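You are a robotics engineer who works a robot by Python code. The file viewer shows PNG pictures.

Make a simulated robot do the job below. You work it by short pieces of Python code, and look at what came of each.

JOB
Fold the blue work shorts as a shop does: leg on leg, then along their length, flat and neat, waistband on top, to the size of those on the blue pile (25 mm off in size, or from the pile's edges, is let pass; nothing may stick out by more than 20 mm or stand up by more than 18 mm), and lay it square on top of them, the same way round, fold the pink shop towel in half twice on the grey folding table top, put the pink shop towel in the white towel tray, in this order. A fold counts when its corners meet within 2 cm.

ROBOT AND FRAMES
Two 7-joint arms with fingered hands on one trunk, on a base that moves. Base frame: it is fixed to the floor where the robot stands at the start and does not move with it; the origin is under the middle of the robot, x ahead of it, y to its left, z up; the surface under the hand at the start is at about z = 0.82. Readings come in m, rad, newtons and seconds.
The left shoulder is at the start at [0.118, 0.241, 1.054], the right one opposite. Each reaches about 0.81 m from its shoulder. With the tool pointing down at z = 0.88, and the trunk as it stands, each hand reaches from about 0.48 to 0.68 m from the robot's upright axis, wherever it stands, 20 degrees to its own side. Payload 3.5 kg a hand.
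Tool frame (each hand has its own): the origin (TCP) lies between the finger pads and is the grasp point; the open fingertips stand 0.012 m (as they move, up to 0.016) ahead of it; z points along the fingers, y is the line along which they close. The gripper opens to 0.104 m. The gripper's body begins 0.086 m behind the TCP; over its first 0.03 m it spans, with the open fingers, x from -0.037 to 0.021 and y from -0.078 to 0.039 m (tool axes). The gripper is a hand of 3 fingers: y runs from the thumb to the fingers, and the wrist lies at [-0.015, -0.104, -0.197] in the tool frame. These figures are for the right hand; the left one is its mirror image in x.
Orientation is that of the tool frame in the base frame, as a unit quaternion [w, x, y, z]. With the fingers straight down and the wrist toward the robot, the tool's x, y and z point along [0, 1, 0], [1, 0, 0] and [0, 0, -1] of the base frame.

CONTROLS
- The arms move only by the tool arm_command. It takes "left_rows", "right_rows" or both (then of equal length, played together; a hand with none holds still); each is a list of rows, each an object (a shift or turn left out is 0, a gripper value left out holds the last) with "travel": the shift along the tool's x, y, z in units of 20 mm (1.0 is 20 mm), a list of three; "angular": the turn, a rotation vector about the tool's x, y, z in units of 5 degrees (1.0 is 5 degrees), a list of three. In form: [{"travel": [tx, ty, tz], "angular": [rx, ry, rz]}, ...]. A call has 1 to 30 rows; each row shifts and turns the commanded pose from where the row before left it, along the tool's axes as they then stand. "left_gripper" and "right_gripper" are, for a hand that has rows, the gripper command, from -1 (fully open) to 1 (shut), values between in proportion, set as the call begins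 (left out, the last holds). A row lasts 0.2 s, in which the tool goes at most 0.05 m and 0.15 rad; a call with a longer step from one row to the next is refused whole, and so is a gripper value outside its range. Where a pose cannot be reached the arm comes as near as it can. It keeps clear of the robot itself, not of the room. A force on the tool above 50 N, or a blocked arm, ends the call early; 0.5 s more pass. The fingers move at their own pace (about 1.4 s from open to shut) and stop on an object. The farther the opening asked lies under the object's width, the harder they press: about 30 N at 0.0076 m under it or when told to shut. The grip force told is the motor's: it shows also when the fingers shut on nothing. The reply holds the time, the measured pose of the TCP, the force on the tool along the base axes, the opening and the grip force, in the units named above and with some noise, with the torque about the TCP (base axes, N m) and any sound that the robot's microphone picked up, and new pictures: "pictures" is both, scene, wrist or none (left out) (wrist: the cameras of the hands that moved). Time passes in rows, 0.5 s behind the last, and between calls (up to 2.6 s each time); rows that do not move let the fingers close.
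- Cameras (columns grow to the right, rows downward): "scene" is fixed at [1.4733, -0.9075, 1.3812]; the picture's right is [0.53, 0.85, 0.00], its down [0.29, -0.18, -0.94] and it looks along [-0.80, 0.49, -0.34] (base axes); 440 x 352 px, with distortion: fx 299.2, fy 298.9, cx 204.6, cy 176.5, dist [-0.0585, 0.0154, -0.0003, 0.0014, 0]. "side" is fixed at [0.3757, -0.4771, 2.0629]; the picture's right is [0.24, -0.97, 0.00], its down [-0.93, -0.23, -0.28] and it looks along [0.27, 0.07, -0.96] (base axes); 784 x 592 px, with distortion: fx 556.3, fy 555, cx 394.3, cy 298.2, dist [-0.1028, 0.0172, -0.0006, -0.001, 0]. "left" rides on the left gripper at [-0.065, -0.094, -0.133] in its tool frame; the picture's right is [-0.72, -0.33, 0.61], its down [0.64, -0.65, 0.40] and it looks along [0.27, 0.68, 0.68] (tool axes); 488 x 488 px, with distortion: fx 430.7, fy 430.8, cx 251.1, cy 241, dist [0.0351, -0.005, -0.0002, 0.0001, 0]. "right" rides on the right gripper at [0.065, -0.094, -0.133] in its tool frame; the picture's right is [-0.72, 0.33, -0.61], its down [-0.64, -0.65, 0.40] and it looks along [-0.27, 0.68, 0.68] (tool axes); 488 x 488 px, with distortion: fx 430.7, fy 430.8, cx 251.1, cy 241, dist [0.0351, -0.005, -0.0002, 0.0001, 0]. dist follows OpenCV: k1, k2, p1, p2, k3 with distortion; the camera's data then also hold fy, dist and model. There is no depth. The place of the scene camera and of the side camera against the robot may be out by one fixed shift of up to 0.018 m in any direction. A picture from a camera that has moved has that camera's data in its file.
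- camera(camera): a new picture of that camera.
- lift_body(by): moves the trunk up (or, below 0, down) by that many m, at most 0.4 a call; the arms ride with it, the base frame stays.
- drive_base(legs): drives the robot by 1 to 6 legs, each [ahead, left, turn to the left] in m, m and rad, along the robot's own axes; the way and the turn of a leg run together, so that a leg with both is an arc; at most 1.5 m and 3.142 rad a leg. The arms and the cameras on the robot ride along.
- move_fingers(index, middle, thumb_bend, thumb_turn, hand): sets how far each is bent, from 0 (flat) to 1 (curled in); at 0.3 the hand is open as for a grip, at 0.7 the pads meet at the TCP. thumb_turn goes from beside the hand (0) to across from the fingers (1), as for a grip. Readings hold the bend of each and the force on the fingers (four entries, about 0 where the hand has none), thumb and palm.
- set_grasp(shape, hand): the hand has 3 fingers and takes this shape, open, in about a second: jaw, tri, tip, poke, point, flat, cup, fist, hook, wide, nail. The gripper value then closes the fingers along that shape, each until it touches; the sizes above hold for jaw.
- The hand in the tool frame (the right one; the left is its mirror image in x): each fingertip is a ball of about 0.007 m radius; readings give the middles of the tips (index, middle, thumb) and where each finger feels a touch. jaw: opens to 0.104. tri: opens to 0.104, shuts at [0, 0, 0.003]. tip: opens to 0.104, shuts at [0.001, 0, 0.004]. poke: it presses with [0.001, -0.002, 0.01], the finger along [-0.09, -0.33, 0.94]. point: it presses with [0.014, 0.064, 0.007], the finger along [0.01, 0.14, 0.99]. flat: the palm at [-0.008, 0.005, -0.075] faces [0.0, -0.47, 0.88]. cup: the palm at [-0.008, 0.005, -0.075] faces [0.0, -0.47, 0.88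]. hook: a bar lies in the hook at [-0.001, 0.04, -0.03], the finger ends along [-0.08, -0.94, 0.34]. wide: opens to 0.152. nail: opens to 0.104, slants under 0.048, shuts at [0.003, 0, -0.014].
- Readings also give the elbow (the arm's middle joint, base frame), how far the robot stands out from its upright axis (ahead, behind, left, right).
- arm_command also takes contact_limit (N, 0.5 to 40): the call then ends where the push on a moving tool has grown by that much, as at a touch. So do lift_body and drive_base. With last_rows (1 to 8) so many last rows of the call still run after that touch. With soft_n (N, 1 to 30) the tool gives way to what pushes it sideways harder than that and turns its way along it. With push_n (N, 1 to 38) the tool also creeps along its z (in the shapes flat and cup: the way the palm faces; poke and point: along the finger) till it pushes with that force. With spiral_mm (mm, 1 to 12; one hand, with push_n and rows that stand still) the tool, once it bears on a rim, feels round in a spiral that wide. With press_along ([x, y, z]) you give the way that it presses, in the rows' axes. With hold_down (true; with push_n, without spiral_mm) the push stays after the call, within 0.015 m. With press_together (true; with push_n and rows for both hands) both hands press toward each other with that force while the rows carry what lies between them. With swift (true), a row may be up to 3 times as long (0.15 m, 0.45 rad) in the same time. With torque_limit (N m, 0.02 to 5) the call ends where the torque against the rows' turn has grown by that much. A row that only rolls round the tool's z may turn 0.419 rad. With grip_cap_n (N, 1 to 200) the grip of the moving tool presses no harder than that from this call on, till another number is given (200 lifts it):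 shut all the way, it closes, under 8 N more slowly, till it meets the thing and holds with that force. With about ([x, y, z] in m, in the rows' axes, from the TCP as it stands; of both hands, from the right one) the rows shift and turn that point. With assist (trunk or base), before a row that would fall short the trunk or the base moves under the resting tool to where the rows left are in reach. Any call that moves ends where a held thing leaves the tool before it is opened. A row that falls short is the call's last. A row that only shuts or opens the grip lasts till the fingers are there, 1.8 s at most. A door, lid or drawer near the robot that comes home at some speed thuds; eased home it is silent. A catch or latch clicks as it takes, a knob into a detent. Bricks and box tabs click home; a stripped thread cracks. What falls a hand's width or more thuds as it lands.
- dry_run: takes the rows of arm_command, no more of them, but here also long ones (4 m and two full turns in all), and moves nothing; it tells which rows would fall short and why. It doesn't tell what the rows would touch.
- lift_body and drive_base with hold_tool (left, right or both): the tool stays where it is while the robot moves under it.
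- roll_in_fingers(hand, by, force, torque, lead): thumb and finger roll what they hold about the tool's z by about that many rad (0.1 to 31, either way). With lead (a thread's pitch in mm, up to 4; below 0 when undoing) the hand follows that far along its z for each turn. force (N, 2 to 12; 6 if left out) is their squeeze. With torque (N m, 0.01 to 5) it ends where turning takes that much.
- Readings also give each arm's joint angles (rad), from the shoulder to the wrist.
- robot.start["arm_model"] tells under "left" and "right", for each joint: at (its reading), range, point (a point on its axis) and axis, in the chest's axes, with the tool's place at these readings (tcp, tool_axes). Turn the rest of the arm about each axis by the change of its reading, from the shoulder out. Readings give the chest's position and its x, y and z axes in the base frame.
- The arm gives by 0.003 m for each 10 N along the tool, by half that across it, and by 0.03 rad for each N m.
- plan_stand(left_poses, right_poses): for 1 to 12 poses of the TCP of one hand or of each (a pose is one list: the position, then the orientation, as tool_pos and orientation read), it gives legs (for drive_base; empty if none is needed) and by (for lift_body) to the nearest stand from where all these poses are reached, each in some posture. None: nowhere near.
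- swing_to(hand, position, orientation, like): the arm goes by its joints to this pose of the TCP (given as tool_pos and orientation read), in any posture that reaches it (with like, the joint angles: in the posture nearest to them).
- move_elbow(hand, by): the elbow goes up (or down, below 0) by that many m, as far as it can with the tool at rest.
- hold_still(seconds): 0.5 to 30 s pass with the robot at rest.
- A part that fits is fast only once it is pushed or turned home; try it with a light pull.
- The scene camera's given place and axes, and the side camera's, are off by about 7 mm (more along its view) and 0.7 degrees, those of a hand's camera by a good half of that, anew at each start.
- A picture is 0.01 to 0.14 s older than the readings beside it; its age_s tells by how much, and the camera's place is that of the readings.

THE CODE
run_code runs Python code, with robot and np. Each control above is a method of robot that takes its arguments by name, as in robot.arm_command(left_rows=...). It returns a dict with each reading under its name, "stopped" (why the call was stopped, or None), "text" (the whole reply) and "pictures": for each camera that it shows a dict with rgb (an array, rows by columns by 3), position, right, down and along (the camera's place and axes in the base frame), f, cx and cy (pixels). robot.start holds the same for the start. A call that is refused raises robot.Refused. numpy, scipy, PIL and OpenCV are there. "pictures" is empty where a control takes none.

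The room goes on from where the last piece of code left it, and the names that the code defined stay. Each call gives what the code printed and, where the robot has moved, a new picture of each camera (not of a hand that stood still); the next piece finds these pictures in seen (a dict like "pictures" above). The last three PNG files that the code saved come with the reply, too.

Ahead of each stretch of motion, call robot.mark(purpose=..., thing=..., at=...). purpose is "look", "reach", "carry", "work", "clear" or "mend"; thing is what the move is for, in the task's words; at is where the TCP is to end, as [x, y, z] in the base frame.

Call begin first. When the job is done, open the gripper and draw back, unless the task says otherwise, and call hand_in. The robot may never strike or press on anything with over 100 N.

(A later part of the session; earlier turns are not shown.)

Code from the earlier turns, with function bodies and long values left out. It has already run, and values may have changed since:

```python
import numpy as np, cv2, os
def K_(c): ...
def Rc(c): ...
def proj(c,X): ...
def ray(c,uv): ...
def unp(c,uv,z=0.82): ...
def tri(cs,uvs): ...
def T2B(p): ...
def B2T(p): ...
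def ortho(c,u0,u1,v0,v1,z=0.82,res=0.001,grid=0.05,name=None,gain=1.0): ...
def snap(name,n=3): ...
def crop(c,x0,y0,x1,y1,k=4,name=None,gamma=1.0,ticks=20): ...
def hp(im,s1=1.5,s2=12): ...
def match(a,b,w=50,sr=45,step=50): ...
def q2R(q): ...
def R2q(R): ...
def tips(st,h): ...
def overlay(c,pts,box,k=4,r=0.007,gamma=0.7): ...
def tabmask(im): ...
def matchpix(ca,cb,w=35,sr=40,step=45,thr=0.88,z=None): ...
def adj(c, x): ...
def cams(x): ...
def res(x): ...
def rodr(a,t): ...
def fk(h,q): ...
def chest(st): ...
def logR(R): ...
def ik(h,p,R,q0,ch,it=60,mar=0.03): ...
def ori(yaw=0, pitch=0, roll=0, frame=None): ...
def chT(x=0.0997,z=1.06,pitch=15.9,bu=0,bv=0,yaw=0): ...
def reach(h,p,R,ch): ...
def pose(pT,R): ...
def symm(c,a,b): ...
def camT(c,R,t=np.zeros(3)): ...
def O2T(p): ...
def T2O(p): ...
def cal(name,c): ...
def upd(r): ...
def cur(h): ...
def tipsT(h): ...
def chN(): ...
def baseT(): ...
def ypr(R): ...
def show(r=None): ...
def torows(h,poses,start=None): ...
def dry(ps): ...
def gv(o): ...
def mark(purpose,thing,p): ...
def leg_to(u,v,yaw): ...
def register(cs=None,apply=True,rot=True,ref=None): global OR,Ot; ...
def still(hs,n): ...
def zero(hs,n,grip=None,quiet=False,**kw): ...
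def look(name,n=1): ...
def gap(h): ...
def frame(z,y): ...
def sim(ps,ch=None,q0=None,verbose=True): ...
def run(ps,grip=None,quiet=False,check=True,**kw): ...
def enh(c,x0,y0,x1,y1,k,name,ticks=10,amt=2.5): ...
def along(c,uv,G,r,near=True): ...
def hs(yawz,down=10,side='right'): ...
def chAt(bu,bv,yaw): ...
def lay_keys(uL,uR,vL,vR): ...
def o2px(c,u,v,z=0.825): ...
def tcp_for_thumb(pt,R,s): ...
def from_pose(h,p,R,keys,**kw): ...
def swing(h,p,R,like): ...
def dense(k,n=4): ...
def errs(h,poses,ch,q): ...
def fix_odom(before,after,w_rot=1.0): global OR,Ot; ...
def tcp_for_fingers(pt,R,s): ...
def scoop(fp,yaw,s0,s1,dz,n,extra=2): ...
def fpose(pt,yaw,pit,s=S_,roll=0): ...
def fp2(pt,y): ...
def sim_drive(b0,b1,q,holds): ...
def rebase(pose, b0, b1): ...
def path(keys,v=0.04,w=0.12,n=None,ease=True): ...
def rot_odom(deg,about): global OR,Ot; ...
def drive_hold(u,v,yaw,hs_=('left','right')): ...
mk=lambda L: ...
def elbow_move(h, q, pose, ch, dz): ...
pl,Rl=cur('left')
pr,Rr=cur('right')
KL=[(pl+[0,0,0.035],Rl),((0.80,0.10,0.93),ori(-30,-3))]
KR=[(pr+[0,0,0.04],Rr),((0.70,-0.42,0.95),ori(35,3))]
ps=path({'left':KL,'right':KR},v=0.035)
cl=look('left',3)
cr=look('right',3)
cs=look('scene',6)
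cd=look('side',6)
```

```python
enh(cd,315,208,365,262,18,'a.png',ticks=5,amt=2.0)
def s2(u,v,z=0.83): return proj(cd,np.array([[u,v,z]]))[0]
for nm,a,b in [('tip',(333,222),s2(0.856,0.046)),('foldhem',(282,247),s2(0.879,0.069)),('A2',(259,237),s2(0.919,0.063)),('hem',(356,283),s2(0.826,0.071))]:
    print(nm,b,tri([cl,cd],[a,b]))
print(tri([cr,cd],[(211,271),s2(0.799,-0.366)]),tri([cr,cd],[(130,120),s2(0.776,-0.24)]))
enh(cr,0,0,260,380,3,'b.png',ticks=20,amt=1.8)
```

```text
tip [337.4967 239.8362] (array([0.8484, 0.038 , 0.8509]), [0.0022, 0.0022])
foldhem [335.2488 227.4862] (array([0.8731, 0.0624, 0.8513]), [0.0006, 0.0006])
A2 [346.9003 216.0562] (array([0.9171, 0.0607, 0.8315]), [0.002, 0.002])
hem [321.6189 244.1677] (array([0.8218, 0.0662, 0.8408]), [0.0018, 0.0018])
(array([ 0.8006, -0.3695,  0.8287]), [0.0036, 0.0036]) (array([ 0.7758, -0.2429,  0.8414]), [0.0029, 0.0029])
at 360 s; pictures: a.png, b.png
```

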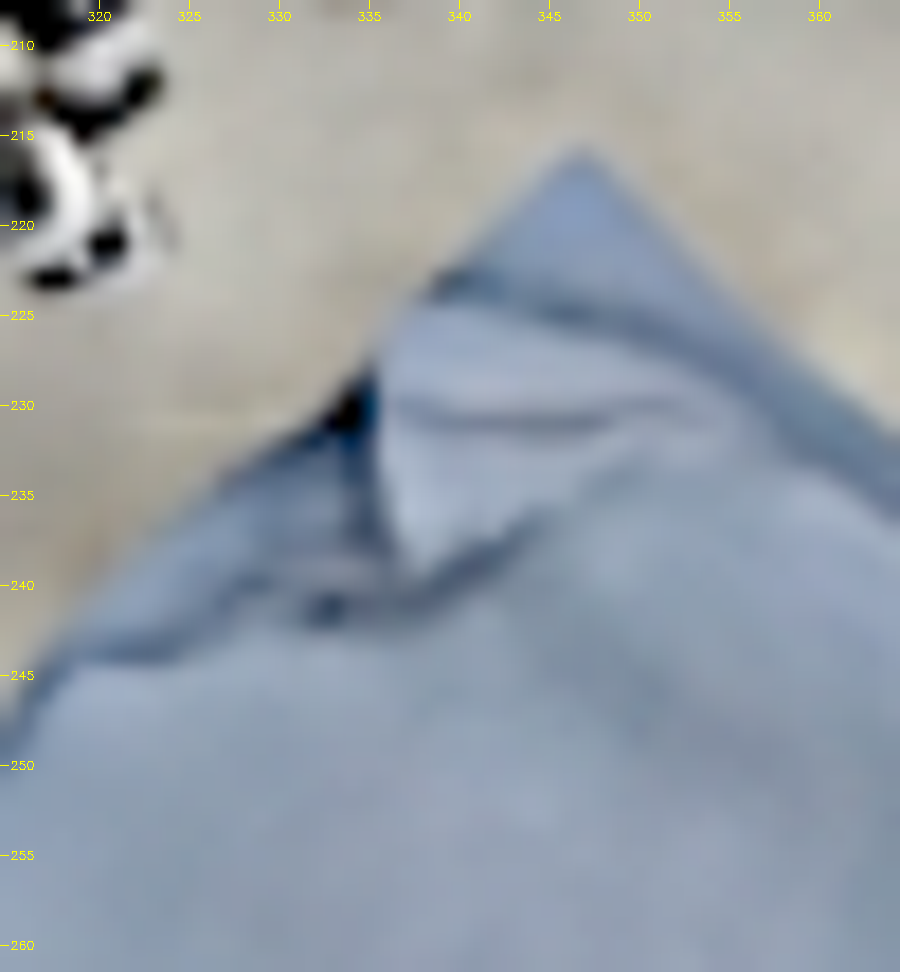

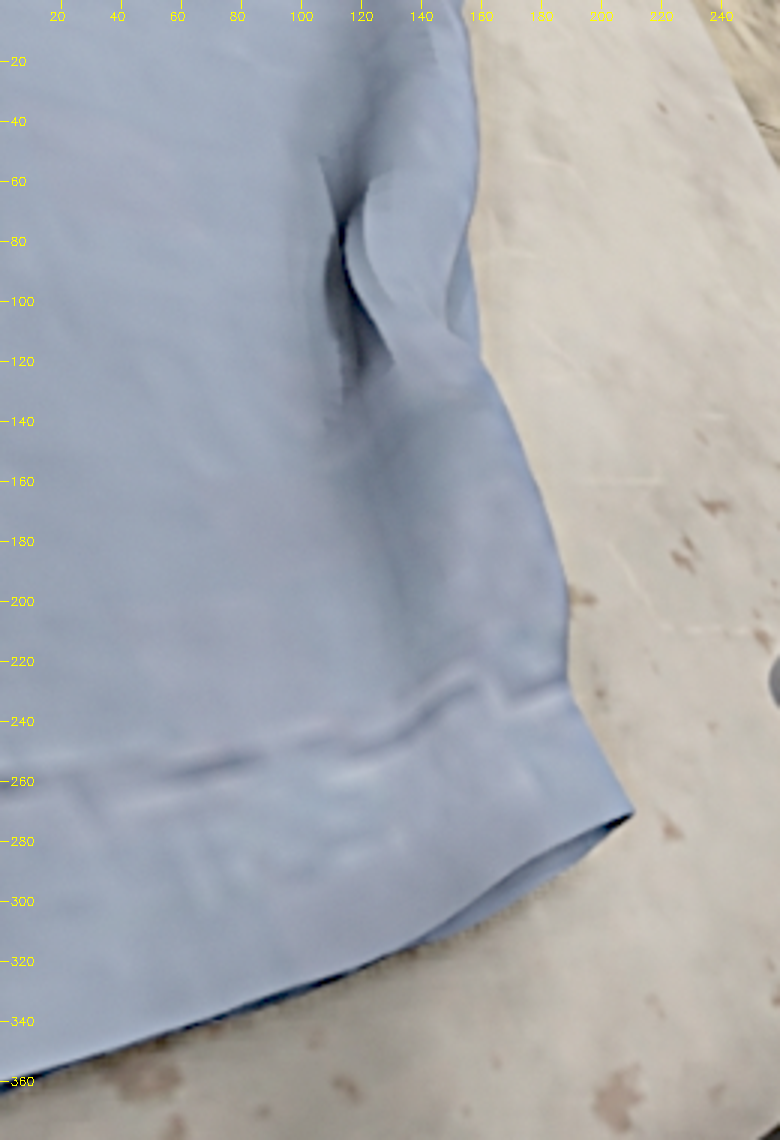

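```python
for uv,z_ in [((112,85),0.836),((122,85),0.845),((148,95),0.842),((156,95),0.83),((135,115),0.84),((157,40),0.845),((185,190),0.845),((106,50),0.836),((118,140),0.836)]: print(uv,unp(cr,np.array([uv],float),z_))
KL=[fpose((0.822,0.030,0.87),8,-7),fpose((0.822,0.028,0.839),10,-7)]
KR=[fpose((0.785,-0.25,0.885),5,-8),fpose((0.790,-0.213,0.862),-5,-8),fpose((0.790,-0.211,0.837),-5,-8)]
KL=[((0.78,0.05,0.90),ori(-8,-6))]+KL
ps=path({'left':KL,'right':KR},v=0.03,w=0.1)
o=sim(ps);dry(ps)
SL=[fpose((0.918,0.056,0.838),14,-7)];SR=[fpose((0.822,-0.22,0.837),-5,-8)]
sim({'left':dense([KL[-1]]+SL),'right':dense([KR[-1]]+SR)},None,o)
```

```text
(112, 85) [[ 0.7806 -0.2075  0.836 ]]
(122, 85) [[ 0.7821 -0.2145  0.845 ]]
(148, 95) [[ 0.8063 -0.2184  0.842 ]]
(156, 95) [[ 0.8273 -0.2063  0.83  ]]
(135, 115) [[ 0.7861 -0.2383  0.84  ]]
(157, 40) [[ 0.843  -0.1563  0.845 ]]
(185, 190) [[ 0.797  -0.3098  0.845 ]]
(106, 50) [[ 0.7899 -0.1715  0.836 ]]
(118, 140) [[ 0.7643 -0.2593  0.836 ]]
sim left err 0.0001 lowest joint over table 0.943 q [ 1.39  0.45 -0.84  1.59  0.63 -1.78  0.96] elbow [0.51 0.21 0.94]
sim right err 0.0002 lowest joint over table 0.991 q [ 1.61  0.27 -1.2   1.48  0.85 -1.62  1.07] elbow [ 0.5  -0.44  0.99]
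dry: 11 rows; every row is in reach
left fingertips at the last pose, as now bent (base frame): [[0.778, -0.258, 0.839], [0.781, -0.241, 0.838], [0.664, -0.232, 0.855]]
right fingertips at the last pose, as now bent (base frame): [[0.669, -0.458, 0.838], [0.666, -0.475, 0.838], [0.565, -0.416, 0.856]]
sim left err 0.0001 lowest joint over table 0.951 q [ 1.56  0.29 -0.86  0.98  0.6  -1.51  0.76] elbow [0.54 0.16 0.99]
sim right err 0.0002 lowest joint over table 0.993 q [ 1.64  0.23 -1.2   1.31  0.85 -1.54  0.97] elbow [ 0.5  -0.43  1.  ]
at 362 s; pictures: scene, side
```

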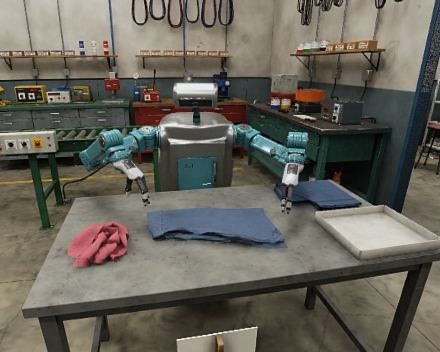

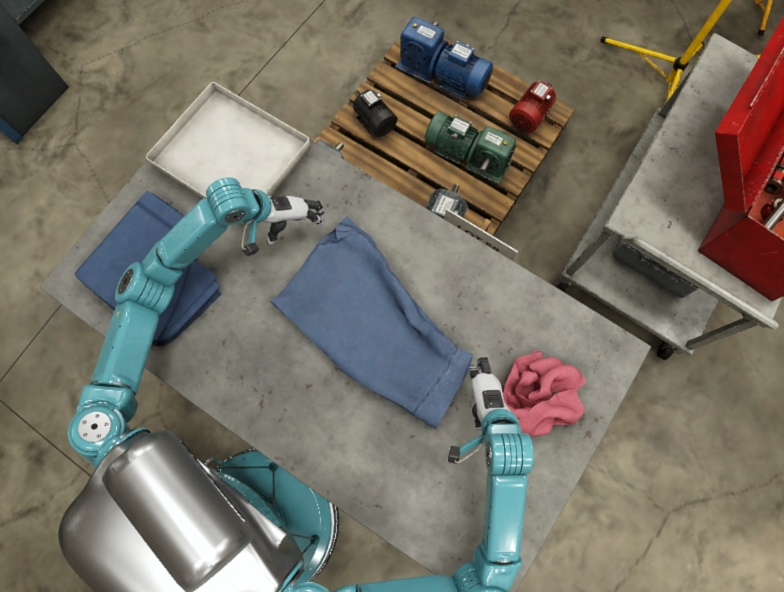

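```python
KR=[fpose((0.788,-0.25,0.885),5,-8),fpose((0.796,-0.215,0.862),-5,-8),fpose((0.796,-0.213,0.837),-5,-8)]
ps=path({'left':KL,'right':KR},v=0.03,w=0.1)
mark('work','blue work shorts',SL[0][0])
r=run(ps)
print(tipsT('left'),tipsT('right'))
ps=path({'left':SL,'right':SR},v=0.014)
r=run(ps)
print(tipsT('left'),tipsT('right'))
cl=look('left',2);cr=look('right',2);cs=look('scene',4)
enh(cs,130,180,300,265,7,'a.png',ticks=10,amt=1.6)
enh(cl,130,100,400,400,3,'b.png',ticks=20,amt=1.8)
enh(cr,100,50,400,400,3,'c.png',ticks=20,amt=1.8)
```

```text
left [0.7629 0.0173 0.8474] [ 9.9 -7.5  0. ] F [0.1 0.1 0. ] open 0.1041 grip 0.0 ff [0.0, 0.1, 0.0, 0.1, 0.0, 0.1] elb [0.51 0.21 0.94]
right [ 0.7386 -0.2054  0.8498] [-5.3 -8.3 -0.2] F [-0.1 -1.   1.3] open 0.0981 grip 0.0 ff [0.0, 0.0, 0.1, 0.1, 0.1, 0.0] elb [ 0.5  -0.43  0.99]
t 366.5 base [ 0.109 -0.115 -4.402] chest [ 0.2103 -0.1203  1.0571]
[[0.8213 0.0213 0.8364]
 [0.8176 0.0381 0.8359]
 [0.7053 0.006  0.8532]] [[ 0.792  -0.2044  0.8378]
 [ 0.7952 -0.2219  0.8383]
 [ 0.6797 -0.1999  0.8568]]
left [0.8615 0.0428 0.8518] [13.9 -7.2  0. ] F [ 0.2 -0.9 -0.2] open 0.1041 grip 0.1 ff [0.0, 0.0, 0.1, 0.1, 0.0, 0.1] elb [0.54 0.16 0.99]
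right [ 0.7637 -0.2155  0.8486] [-5.2 -7.9 -0.2] F [ 0.4 -0.1  0.6] open 0.0971 grip 0.1 ff [0.1, 0.0, 0.0, 0.1, 0.0, 0.0] elb [ 0.5  -0.43  1.  ]
t 369.7 base [ 0.109 -0.115 -4.402] chest [ 0.2102 -0.1204  1.0571]
[[0.9194 0.051  0.8411]
 [0.9146 0.0674 0.8406]
 [0.8047 0.0275 0.8573]] [[ 0.8168 -0.2154  0.837 ]
 [ 0.8201 -0.2322  0.8376]
 [ 0.7048 -0.21    0.8551]]
at 376 s; pictures: scene, right, left, side, a.png, b.png, c.png
```

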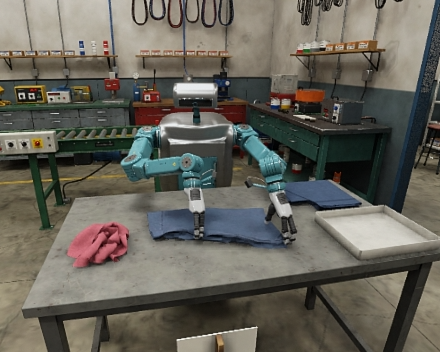

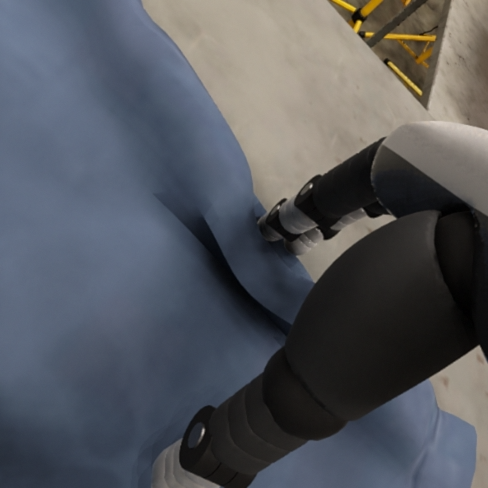

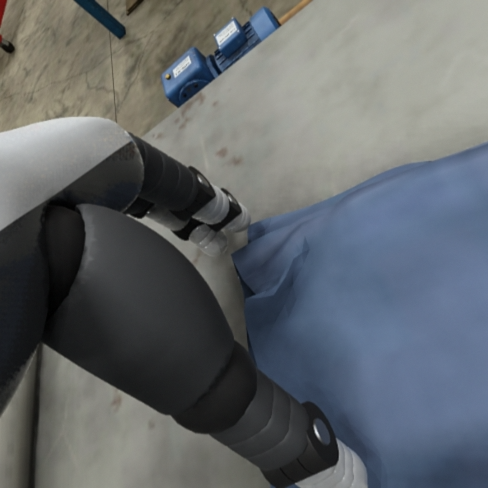

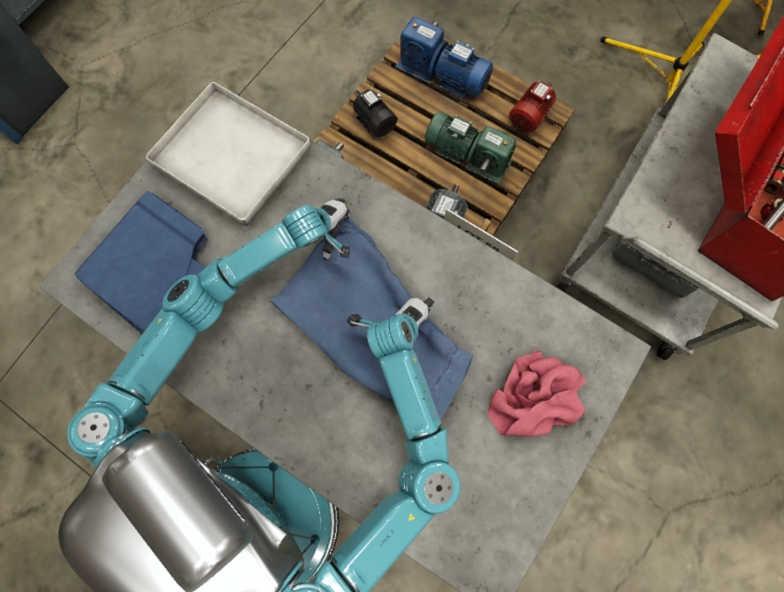

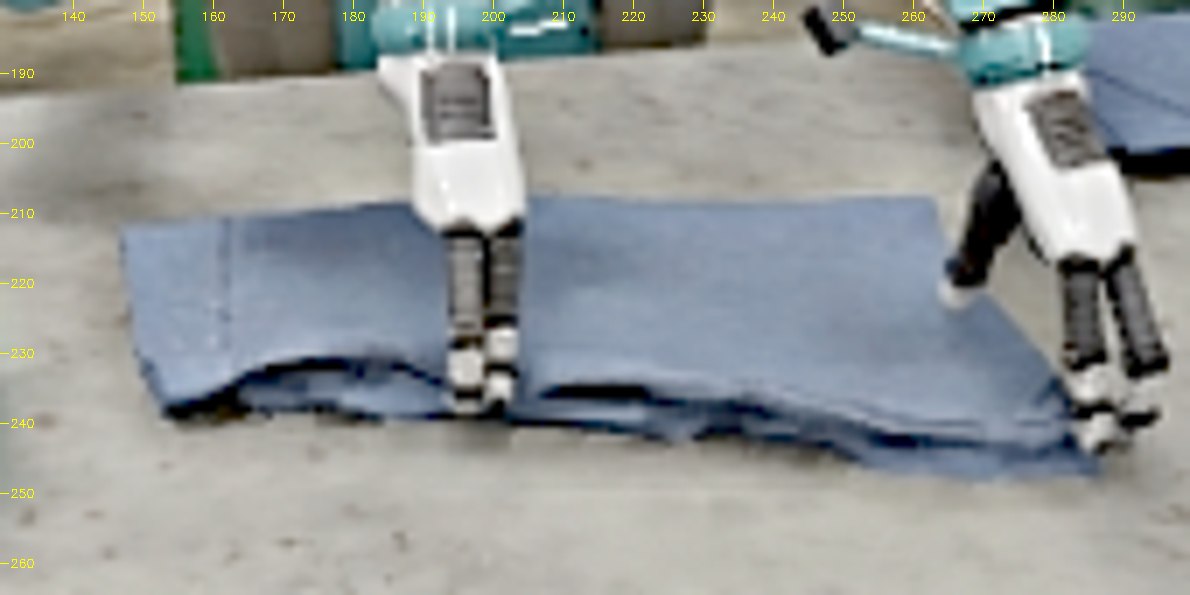

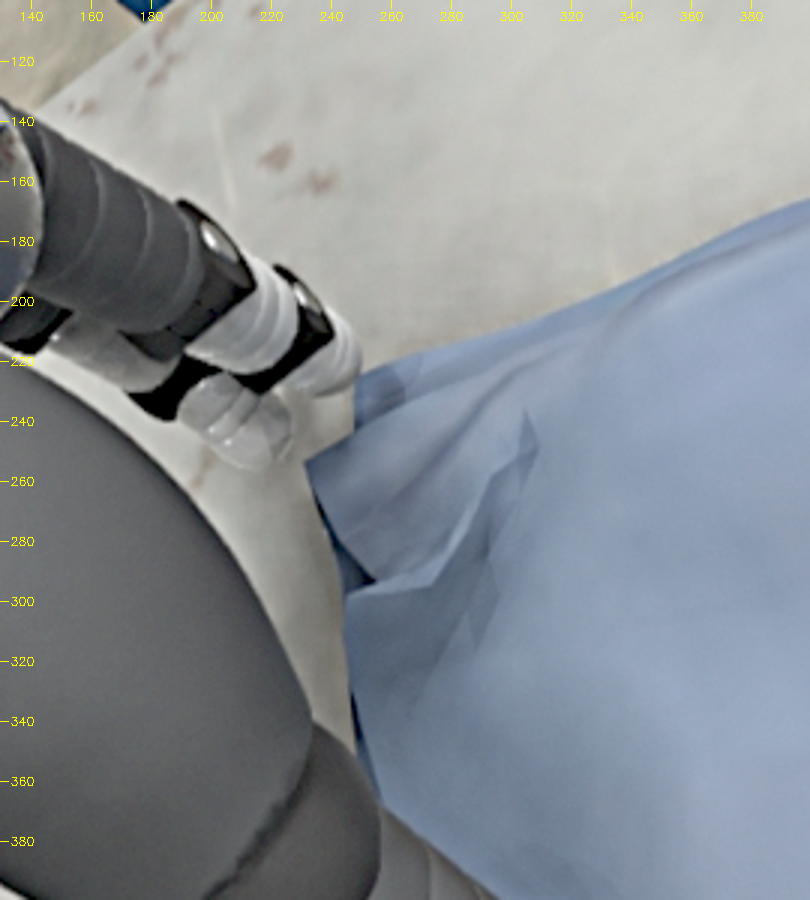

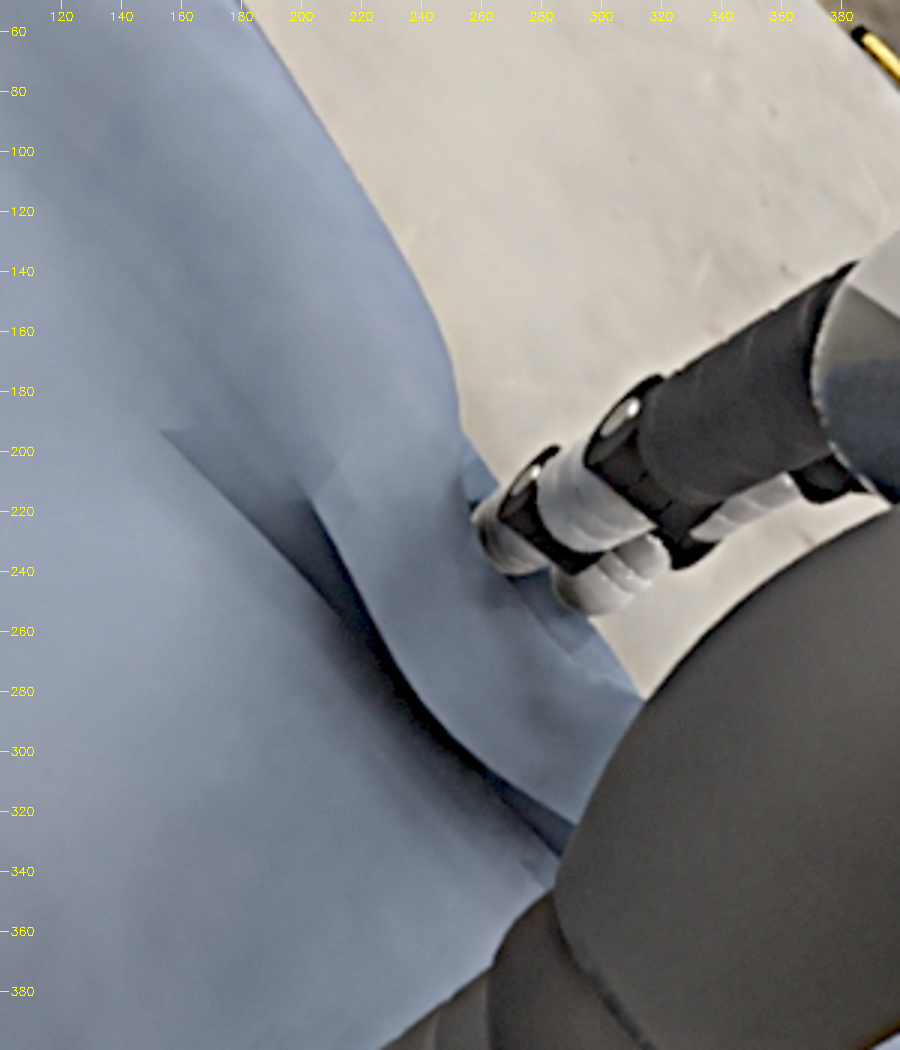

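```python
cl=look('left',4);cr=look('right',4);cs=look('scene',8);cd=look('side',6)
for nm,uv in [('A2',(248,224)),('sil',(232,254)),('seam',(252,288)),('ridge',(245,298)),('ridge2',(274,294)),('ridge3',(304,237))]:
    print(nm,[unp(cl,np.array([uv],float),z_)[0].round(3) for z_ in (0.826,0.836,0.846)])
for nm,uv in [('groove',(232,282)),('groove0',(155,193)),('groove1',(290,330)),('rim out',(255,215)),('rim out2',(312,283)),('rim3',(245,150))]:
    print(nm,[unp(cr,np.array([uv],float),z_)[0].round(3) for z_ in (0.83,0.84,0.85)])
enh(cl,215,195,345,335,8,'a.png',ticks=10,amt=2.5)
enh(cs,235,215,300,255,16,'b.png',ticks=5,amt=1.8)
enh(cs,150,215,235,250,14,'c.png',ticks=5,amt=1.8)
```

```text
A2 [array([0.921, 0.053, 0.826]), array([0.914, 0.048, 0.836]), array([0.906, 0.042, 0.846])]
sil [array([0.91 , 0.067, 0.826]), array([0.903, 0.06 , 0.836]), array([0.896, 0.054, 0.846])]
seam [array([0.887, 0.06 , 0.826]), array([0.881, 0.054, 0.836]), array([0.876, 0.048, 0.846])]
ridge [array([0.884, 0.065, 0.826]), array([0.878, 0.059, 0.836]), array([0.873, 0.053, 0.846])]
ridge2 [array([0.879, 0.049, 0.826]), array([0.874, 0.044, 0.836]), array([0.869, 0.039, 0.846])]
ridge3 [array([0.898, 0.026, 0.826]), array([0.892, 0.022, 0.836]), array([0.886, 0.019, 0.846])]
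groove [array([ 0.784, -0.209,  0.83 ]), array([ 0.778, -0.205,  0.84 ]), array([ 0.772, -0.201,  0.85 ])]
groove0 [array([ 0.797, -0.159,  0.83 ]), array([ 0.791, -0.158,  0.84 ]), array([ 0.784, -0.157,  0.85 ])]
groove1 [array([ 0.781, -0.247,  0.83 ]), array([ 0.775, -0.24 ,  0.84 ]), array([ 0.77 , -0.234,  0.85 ])]
rim out [array([ 0.823, -0.206,  0.83 ]), array([ 0.814, -0.202,  0.84 ]), array([ 0.806, -0.198,  0.85 ])]
rim out2 [array([ 0.811, -0.251,  0.83 ]), array([ 0.803, -0.244,  0.84 ]), array([ 0.796, -0.237,  0.85 ])]
rim3 [array([ 0.853, -0.185,  0.83 ]), array([ 0.843, -0.183,  0.84 ]), array([ 0.832, -0.18 ,  0.85 ])]
at 392 s; pictures: a.png, b.png, c.png
```

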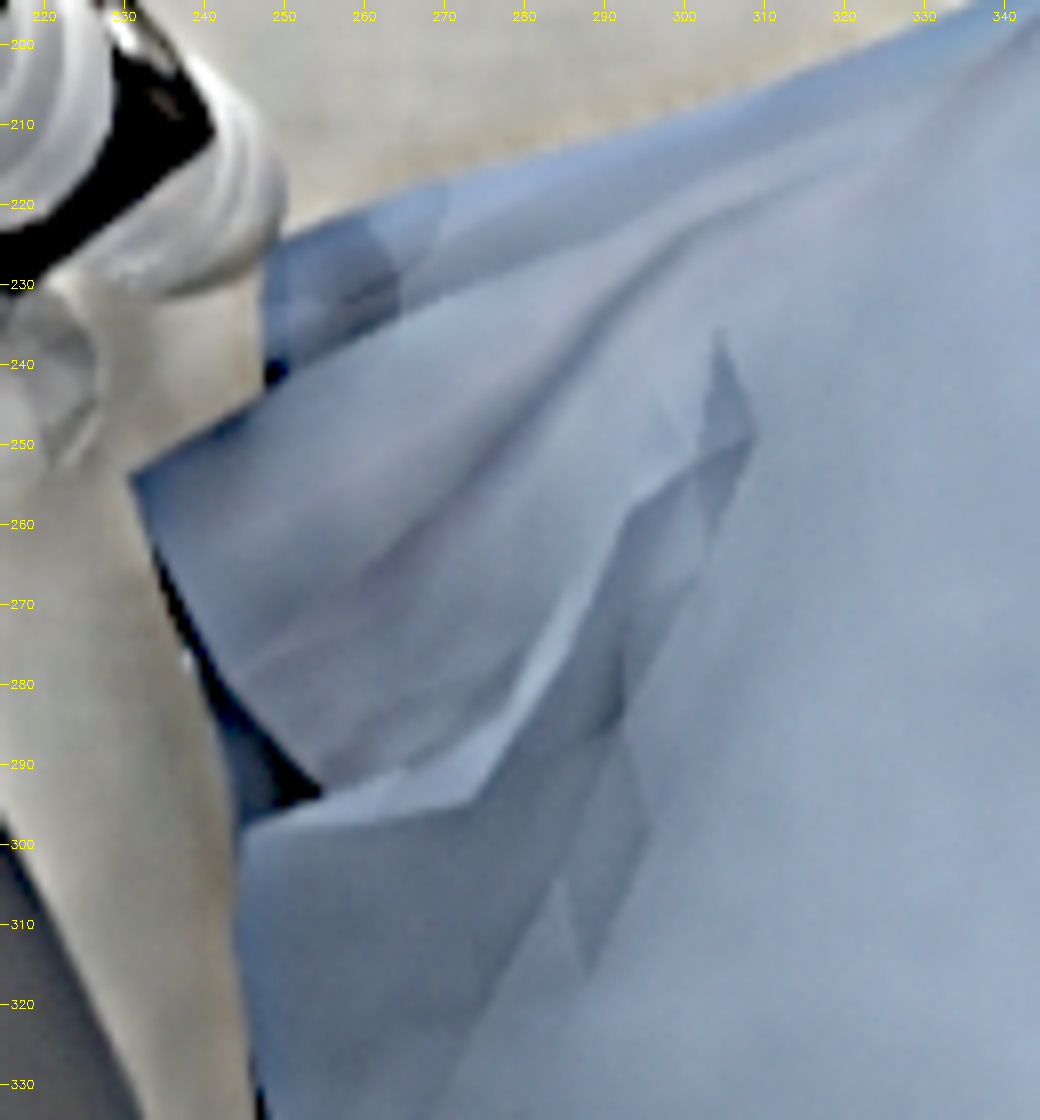

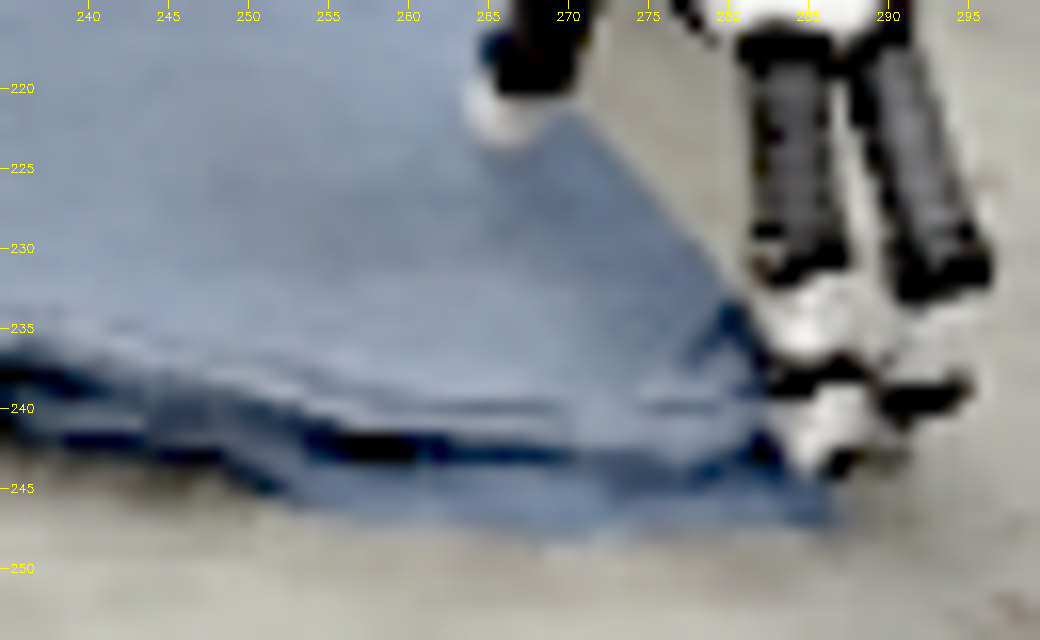

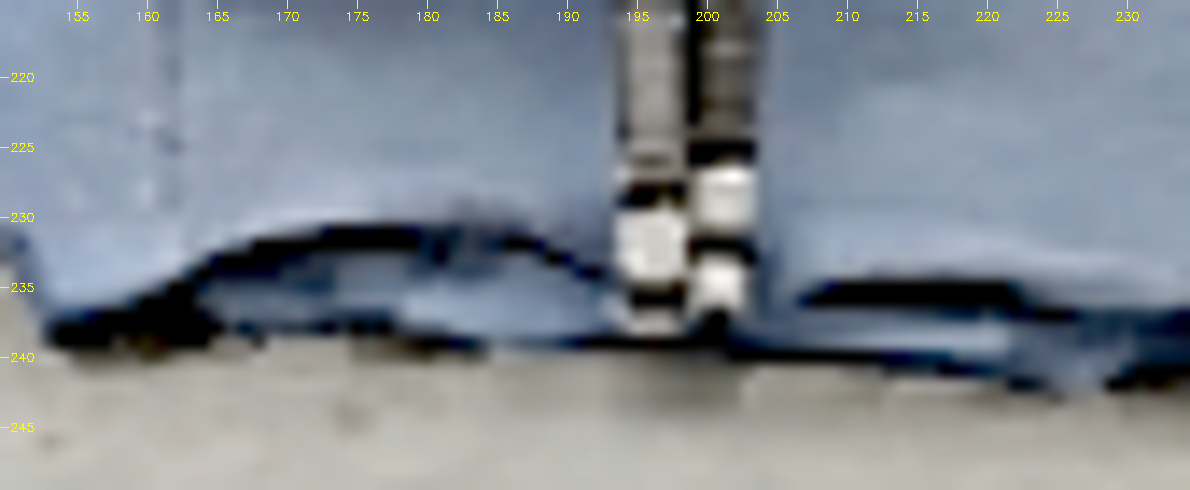

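```python
pl,Rl=cur('left');pr,Rr=cur('right')
RL=ori(10,0.4);RR=ori(-8,0.4)
PL=tcp_for_fingers(np.array([0.889,0.042,0.838]),RL,0.054);PR=tcp_for_fingers(np.array([0.797,-0.212,0.838]),RR,0.054)
KL=[(pl+[0,0,0.022],ori(13,-5)),(PL+[0,0,0.028],RL),(PL,RL)]
KR=[(pr+[0,0,0.024],ori(-6,-6)),(PR+[0,0,0.028],RR),(PR,RR)]
ps=path({'left':KL,'right':KR},v=0.008,w=0.04)
print(len(ps['left']));sim(ps)
r=run(ps,grip={'left':gv(0.040),'right':gv(0.040)})
r=zero(['left','right'],5,push_n=5)
print(tipsT('left'),tipsT('right'))
cl=look('left',1);cr=look('right',1)
enh(cl,150,150,400,420,3,'a.png',ticks=20,amt=1.8)
enh(cr,100,150,400,420,3,'b.png',ticks=20,amt=1.8)
```

```text
11
sim left err 0.0001 lowest joint over table 0.96 q [ 1.47  0.35 -0.86  1.17  0.51 -1.45  0.78] elbow [0.53 0.18 0.96]
sim right err 0.0001 lowest joint over table 0.988 q [ 1.61  0.24 -1.25  1.42  0.7  -1.51  1.13] elbow [ 0.5  -0.43  0.99]
left [0.8635 0.036  0.8417] [10.3  0.6  0.1] F [-0.4 -0.3 -0.4] open 0.0406 grip 0.0 ff [0.1, 0.0, 0.0, 0.0, 0.0, 0.0] elb [0.53 0.18 0.96]
right [ 0.7718 -0.2084  0.8426] [-7.5 -0.   0. ] F [-0.4  0.8  0. ] open 0.0384 grip 0.0 ff [0.0, 0.0, 0.0, 0.0, 0.1, 0.0] elb [ 0.5  -0.43  0.98]
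t 397.2 base [ 0.109 -0.115 -4.402] chest [ 0.2109 -0.1206  1.0577]
left [0.8641 0.036  0.8345] [10.2  1.   0.1] F [-0.6 -0.   5.3] open 0.0402 grip 0.1 ff [0.0, 0.1, 0.1, 0.1, 0.0, 0.0] elb [0.53 0.18 0.96]
right [ 0.7701 -0.209   0.8388] [-7.4  0.3  0.1] F [ 0.7 -0.3  2.7] open 0.0394 grip 0.0 ff [0.0, 0.1, 0.0, 0.0, 0.0, 0.1] elb [ 0.5  -0.43  0.99]
t 398.6 base [ 0.109 -0.115 -4.402] chest [ 0.2108 -0.121   1.0586]
[[0.8914 0.034  0.8307]
 [0.8889 0.0511 0.8308]
 [0.8367 0.0313 0.8309]] [[ 0.7978 -0.2066  0.8349]
 [ 0.7953 -0.2234  0.8342]
 [ 0.7418 -0.2056  0.8354]]
at 399 s; pictures: scene, right, left, side, a.png, b.png
```

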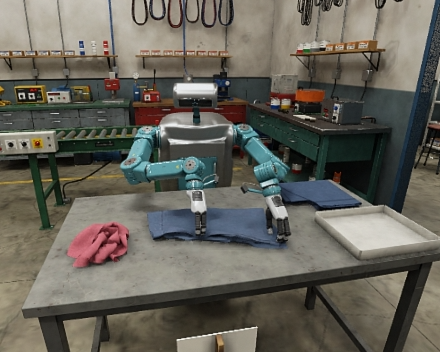

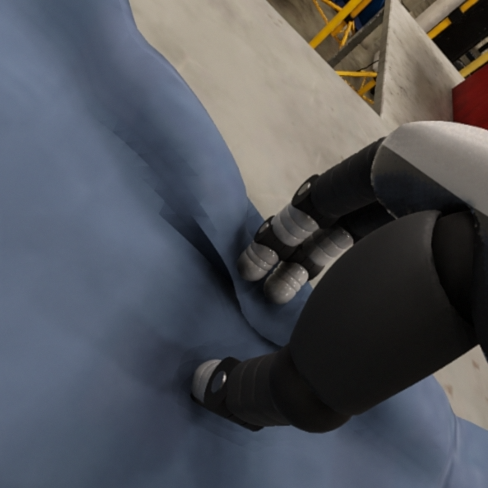

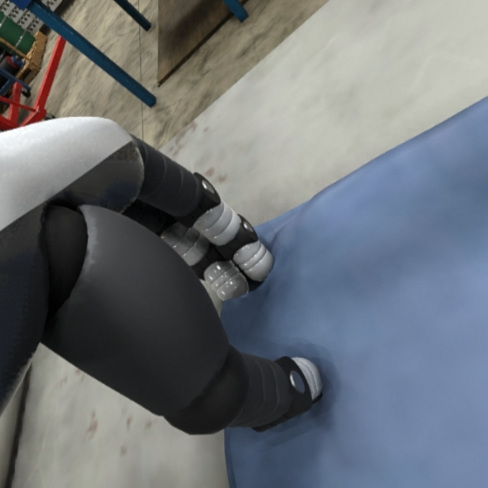

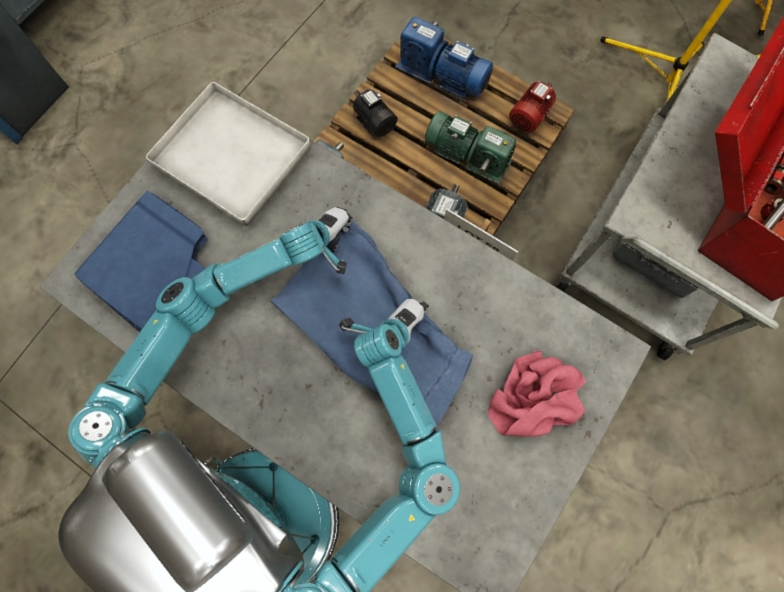

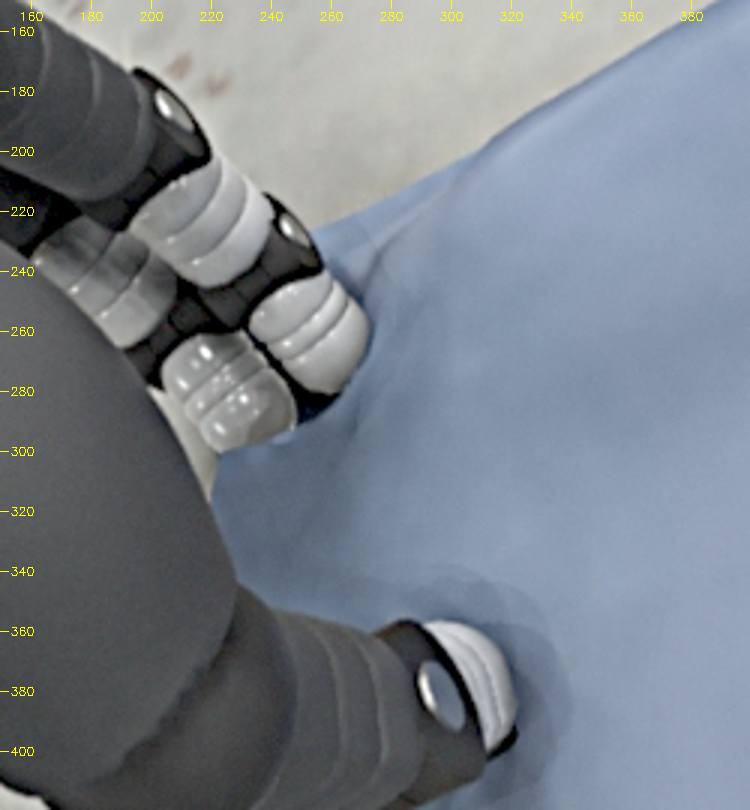

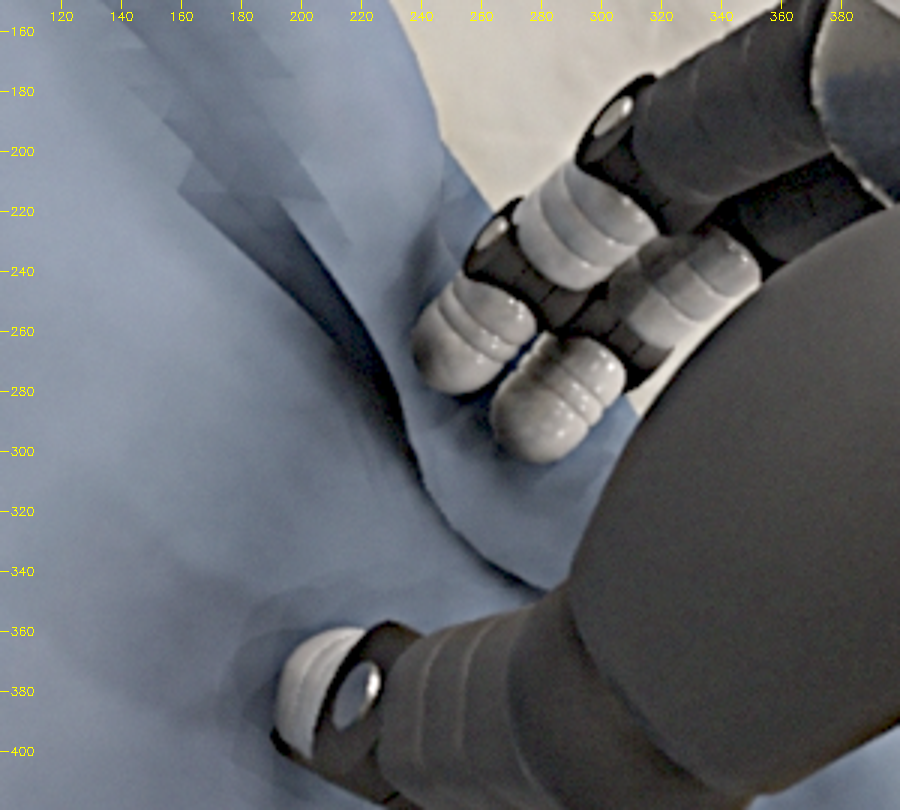

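```python
pl,Rl=cur('left');pr,Rr=cur('right')
yl=Rl[:,1]*[1,1,0];yr=Rr[:,1]*[1,1,0]
ps={'left':[(pl+yl*0.012*min(1,(i+1)/3),Rl) for i in range(7)],'right':[(pr+yr*0.014*min(1,(i+1)/3),Rr) for i in range(7)]}
r=run(ps,grip={'left':gv(0.064),'right':gv(0.068)},push_n=5)
print(tipsT('left'),tipsT('right'))
cl=look('left',1);cr=look('right',1);cs=look('scene',4)
enh(cl,150,150,400,420,3,'a.png',ticks=20,amt=1.8)
enh(cr,100,100,400,420,3,'b.png',ticks=20,amt=1.8)
enh(cs,130,180,300,265,7,'c.png',ticks=10,amt=1.6)
```

```text
left [0.8756 0.0392 0.8343] [10.3  0.9 -0. ] F [0.9 0.3 4.4] open 0.0265 grip 1.4 ff [0.0, 0.1, 0.0, 0.1, 0.0, 0.0] elb [0.53 0.18 0.97]
right [ 0.7856 -0.2091  0.8369] [-7.3  0.7  0.2] F [1.4 0.4 4. ] open 0.0401 grip 1.2 ff [0.0, 0.1, 0.0, 0.0, 0.1, 0.1] elb [ 0.5  -0.42  0.98]
t 400.5 base [ 0.109 -0.115 -4.402] chest [ 0.211  -0.1209  1.0585]
[[0.8961 0.0371 0.8313]
 [0.8932 0.0529 0.8315]
 [0.8627 0.0363 0.8329]] [[ 0.8133 -0.2066  0.8332]
 [ 0.8141 -0.2237  0.8341]
 [ 0.7654 -0.2072  0.835 ]]
at 401 s; pictures: scene, right, left, side, a.png, b.png, c.png
```

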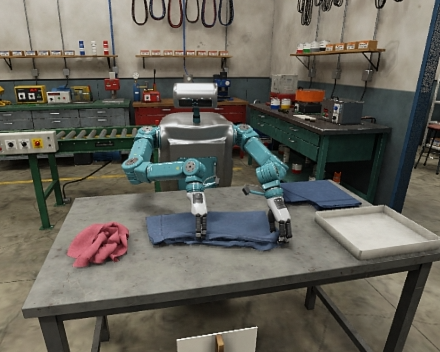

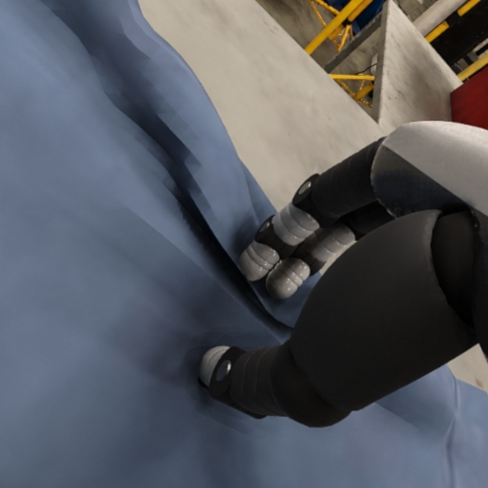

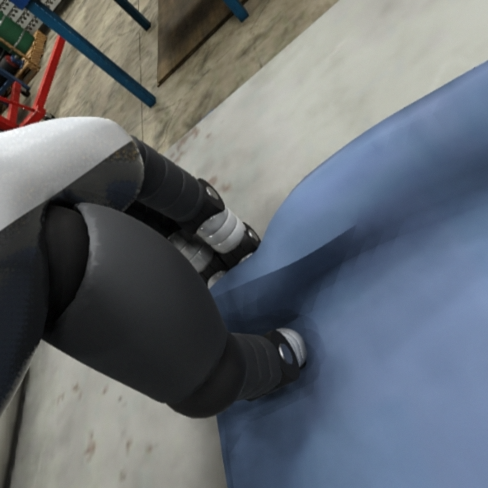

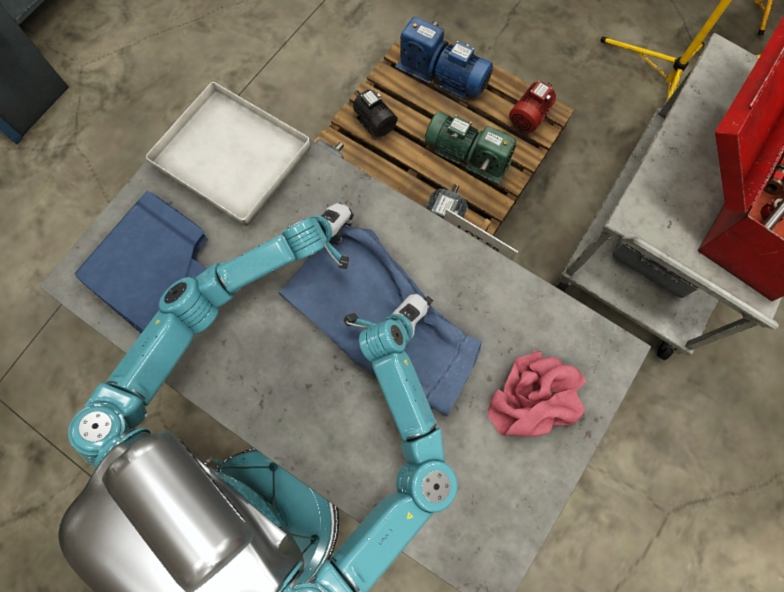

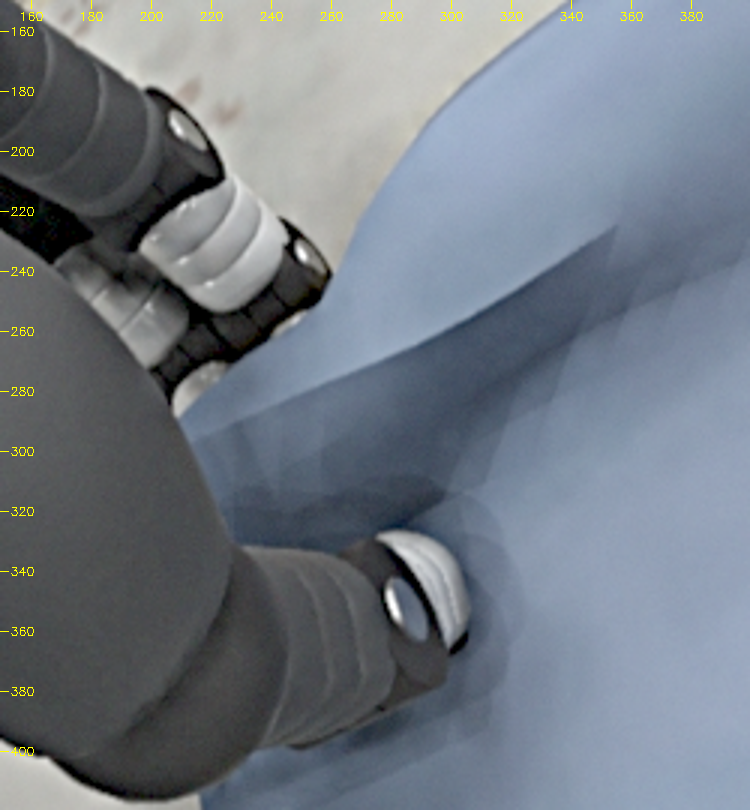

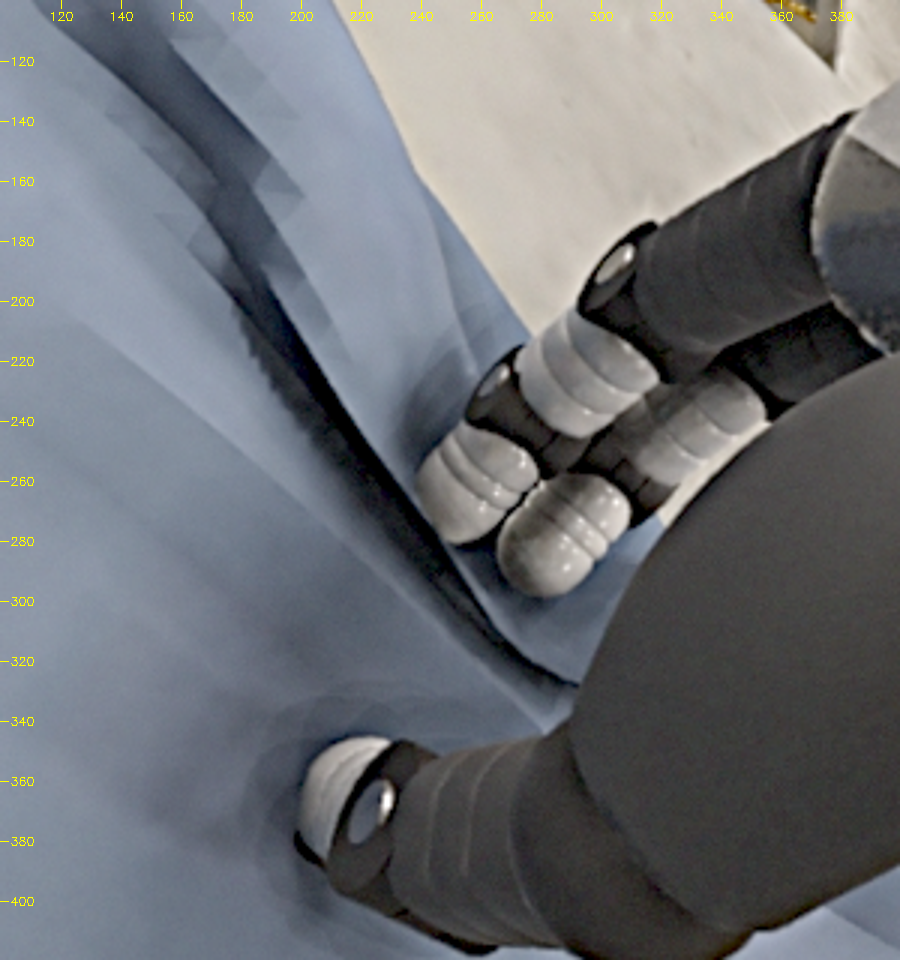

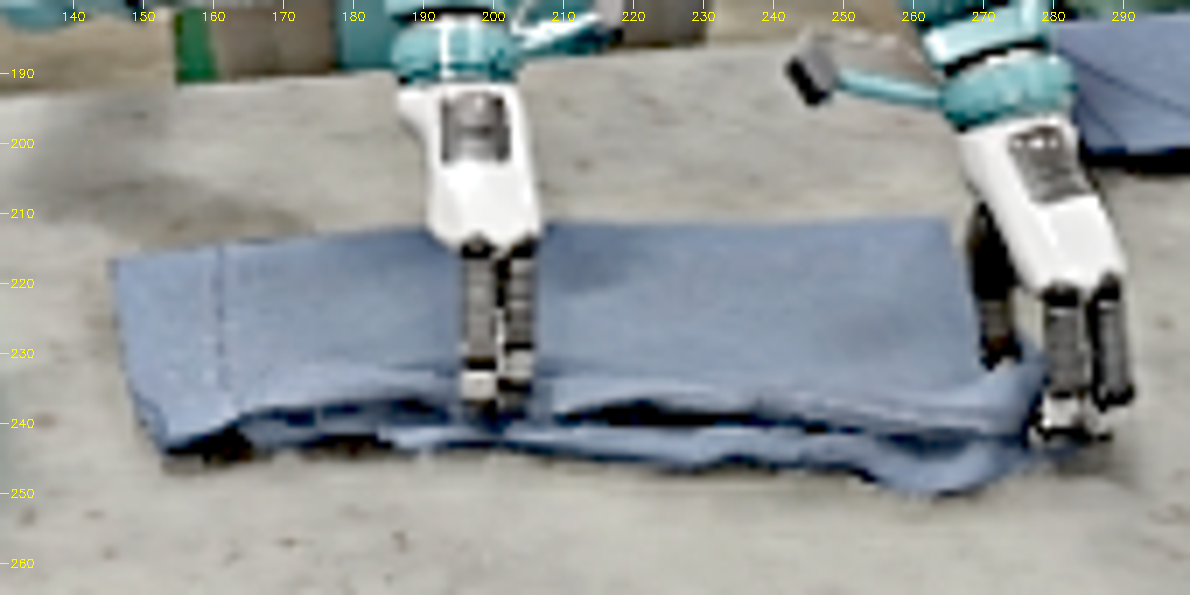

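```python
mark('mend','blue work shorts',cur('right')[0])
r=zero(['left','right'],10,grip={'left':-1,'right':-1},push_n=6)
print(tipsT('left'),tipsT('right'))
cl=look('left',1);cr=look('right',1);cs=look('scene',4);cd=look('side',3)
ortho(cd,0.55,1.0,-0.5,0.2,0.83,res=0.0007,name='a.png',gain=1.3)
enh(cs,130,180,300,265,7,'c.png',ticks=10,amt=1.6)
```

```text
left [0.8728 0.0389 0.8347] [10.2  0.2 -0.1] F [-1.7  0.3  6.9] open 0.0983 grip 0.1 ff [0.1, 0.0, 0.0, 0.0, 0.0, 0.0] elb [0.53 0.17 0.97]
right [ 0.7853 -0.2102  0.8359] [-7.4  1.2  0.2] F [0.3 0.  8. ] open 0.094 grip 0.1 ff [0.0, 0.0, 0.0, 0.0, 0.1, 0.0] elb [ 0.5  -0.42  0.98]
t 404.2 base [ 0.109 -0.115 -4.402] chest [ 0.2103 -0.1209  1.0586]
[[0.9321 0.0434 0.8317]
 [0.9286 0.0601 0.8311]
 [0.8177 0.0295 0.8313]] [[ 0.8442 -0.2119  0.8336]
 [ 0.8427 -0.2288  0.8335]
 [ 0.73   -0.2026  0.8324]]
at 411 s; pictures: scene, right, left, side, a.png, c.png
```

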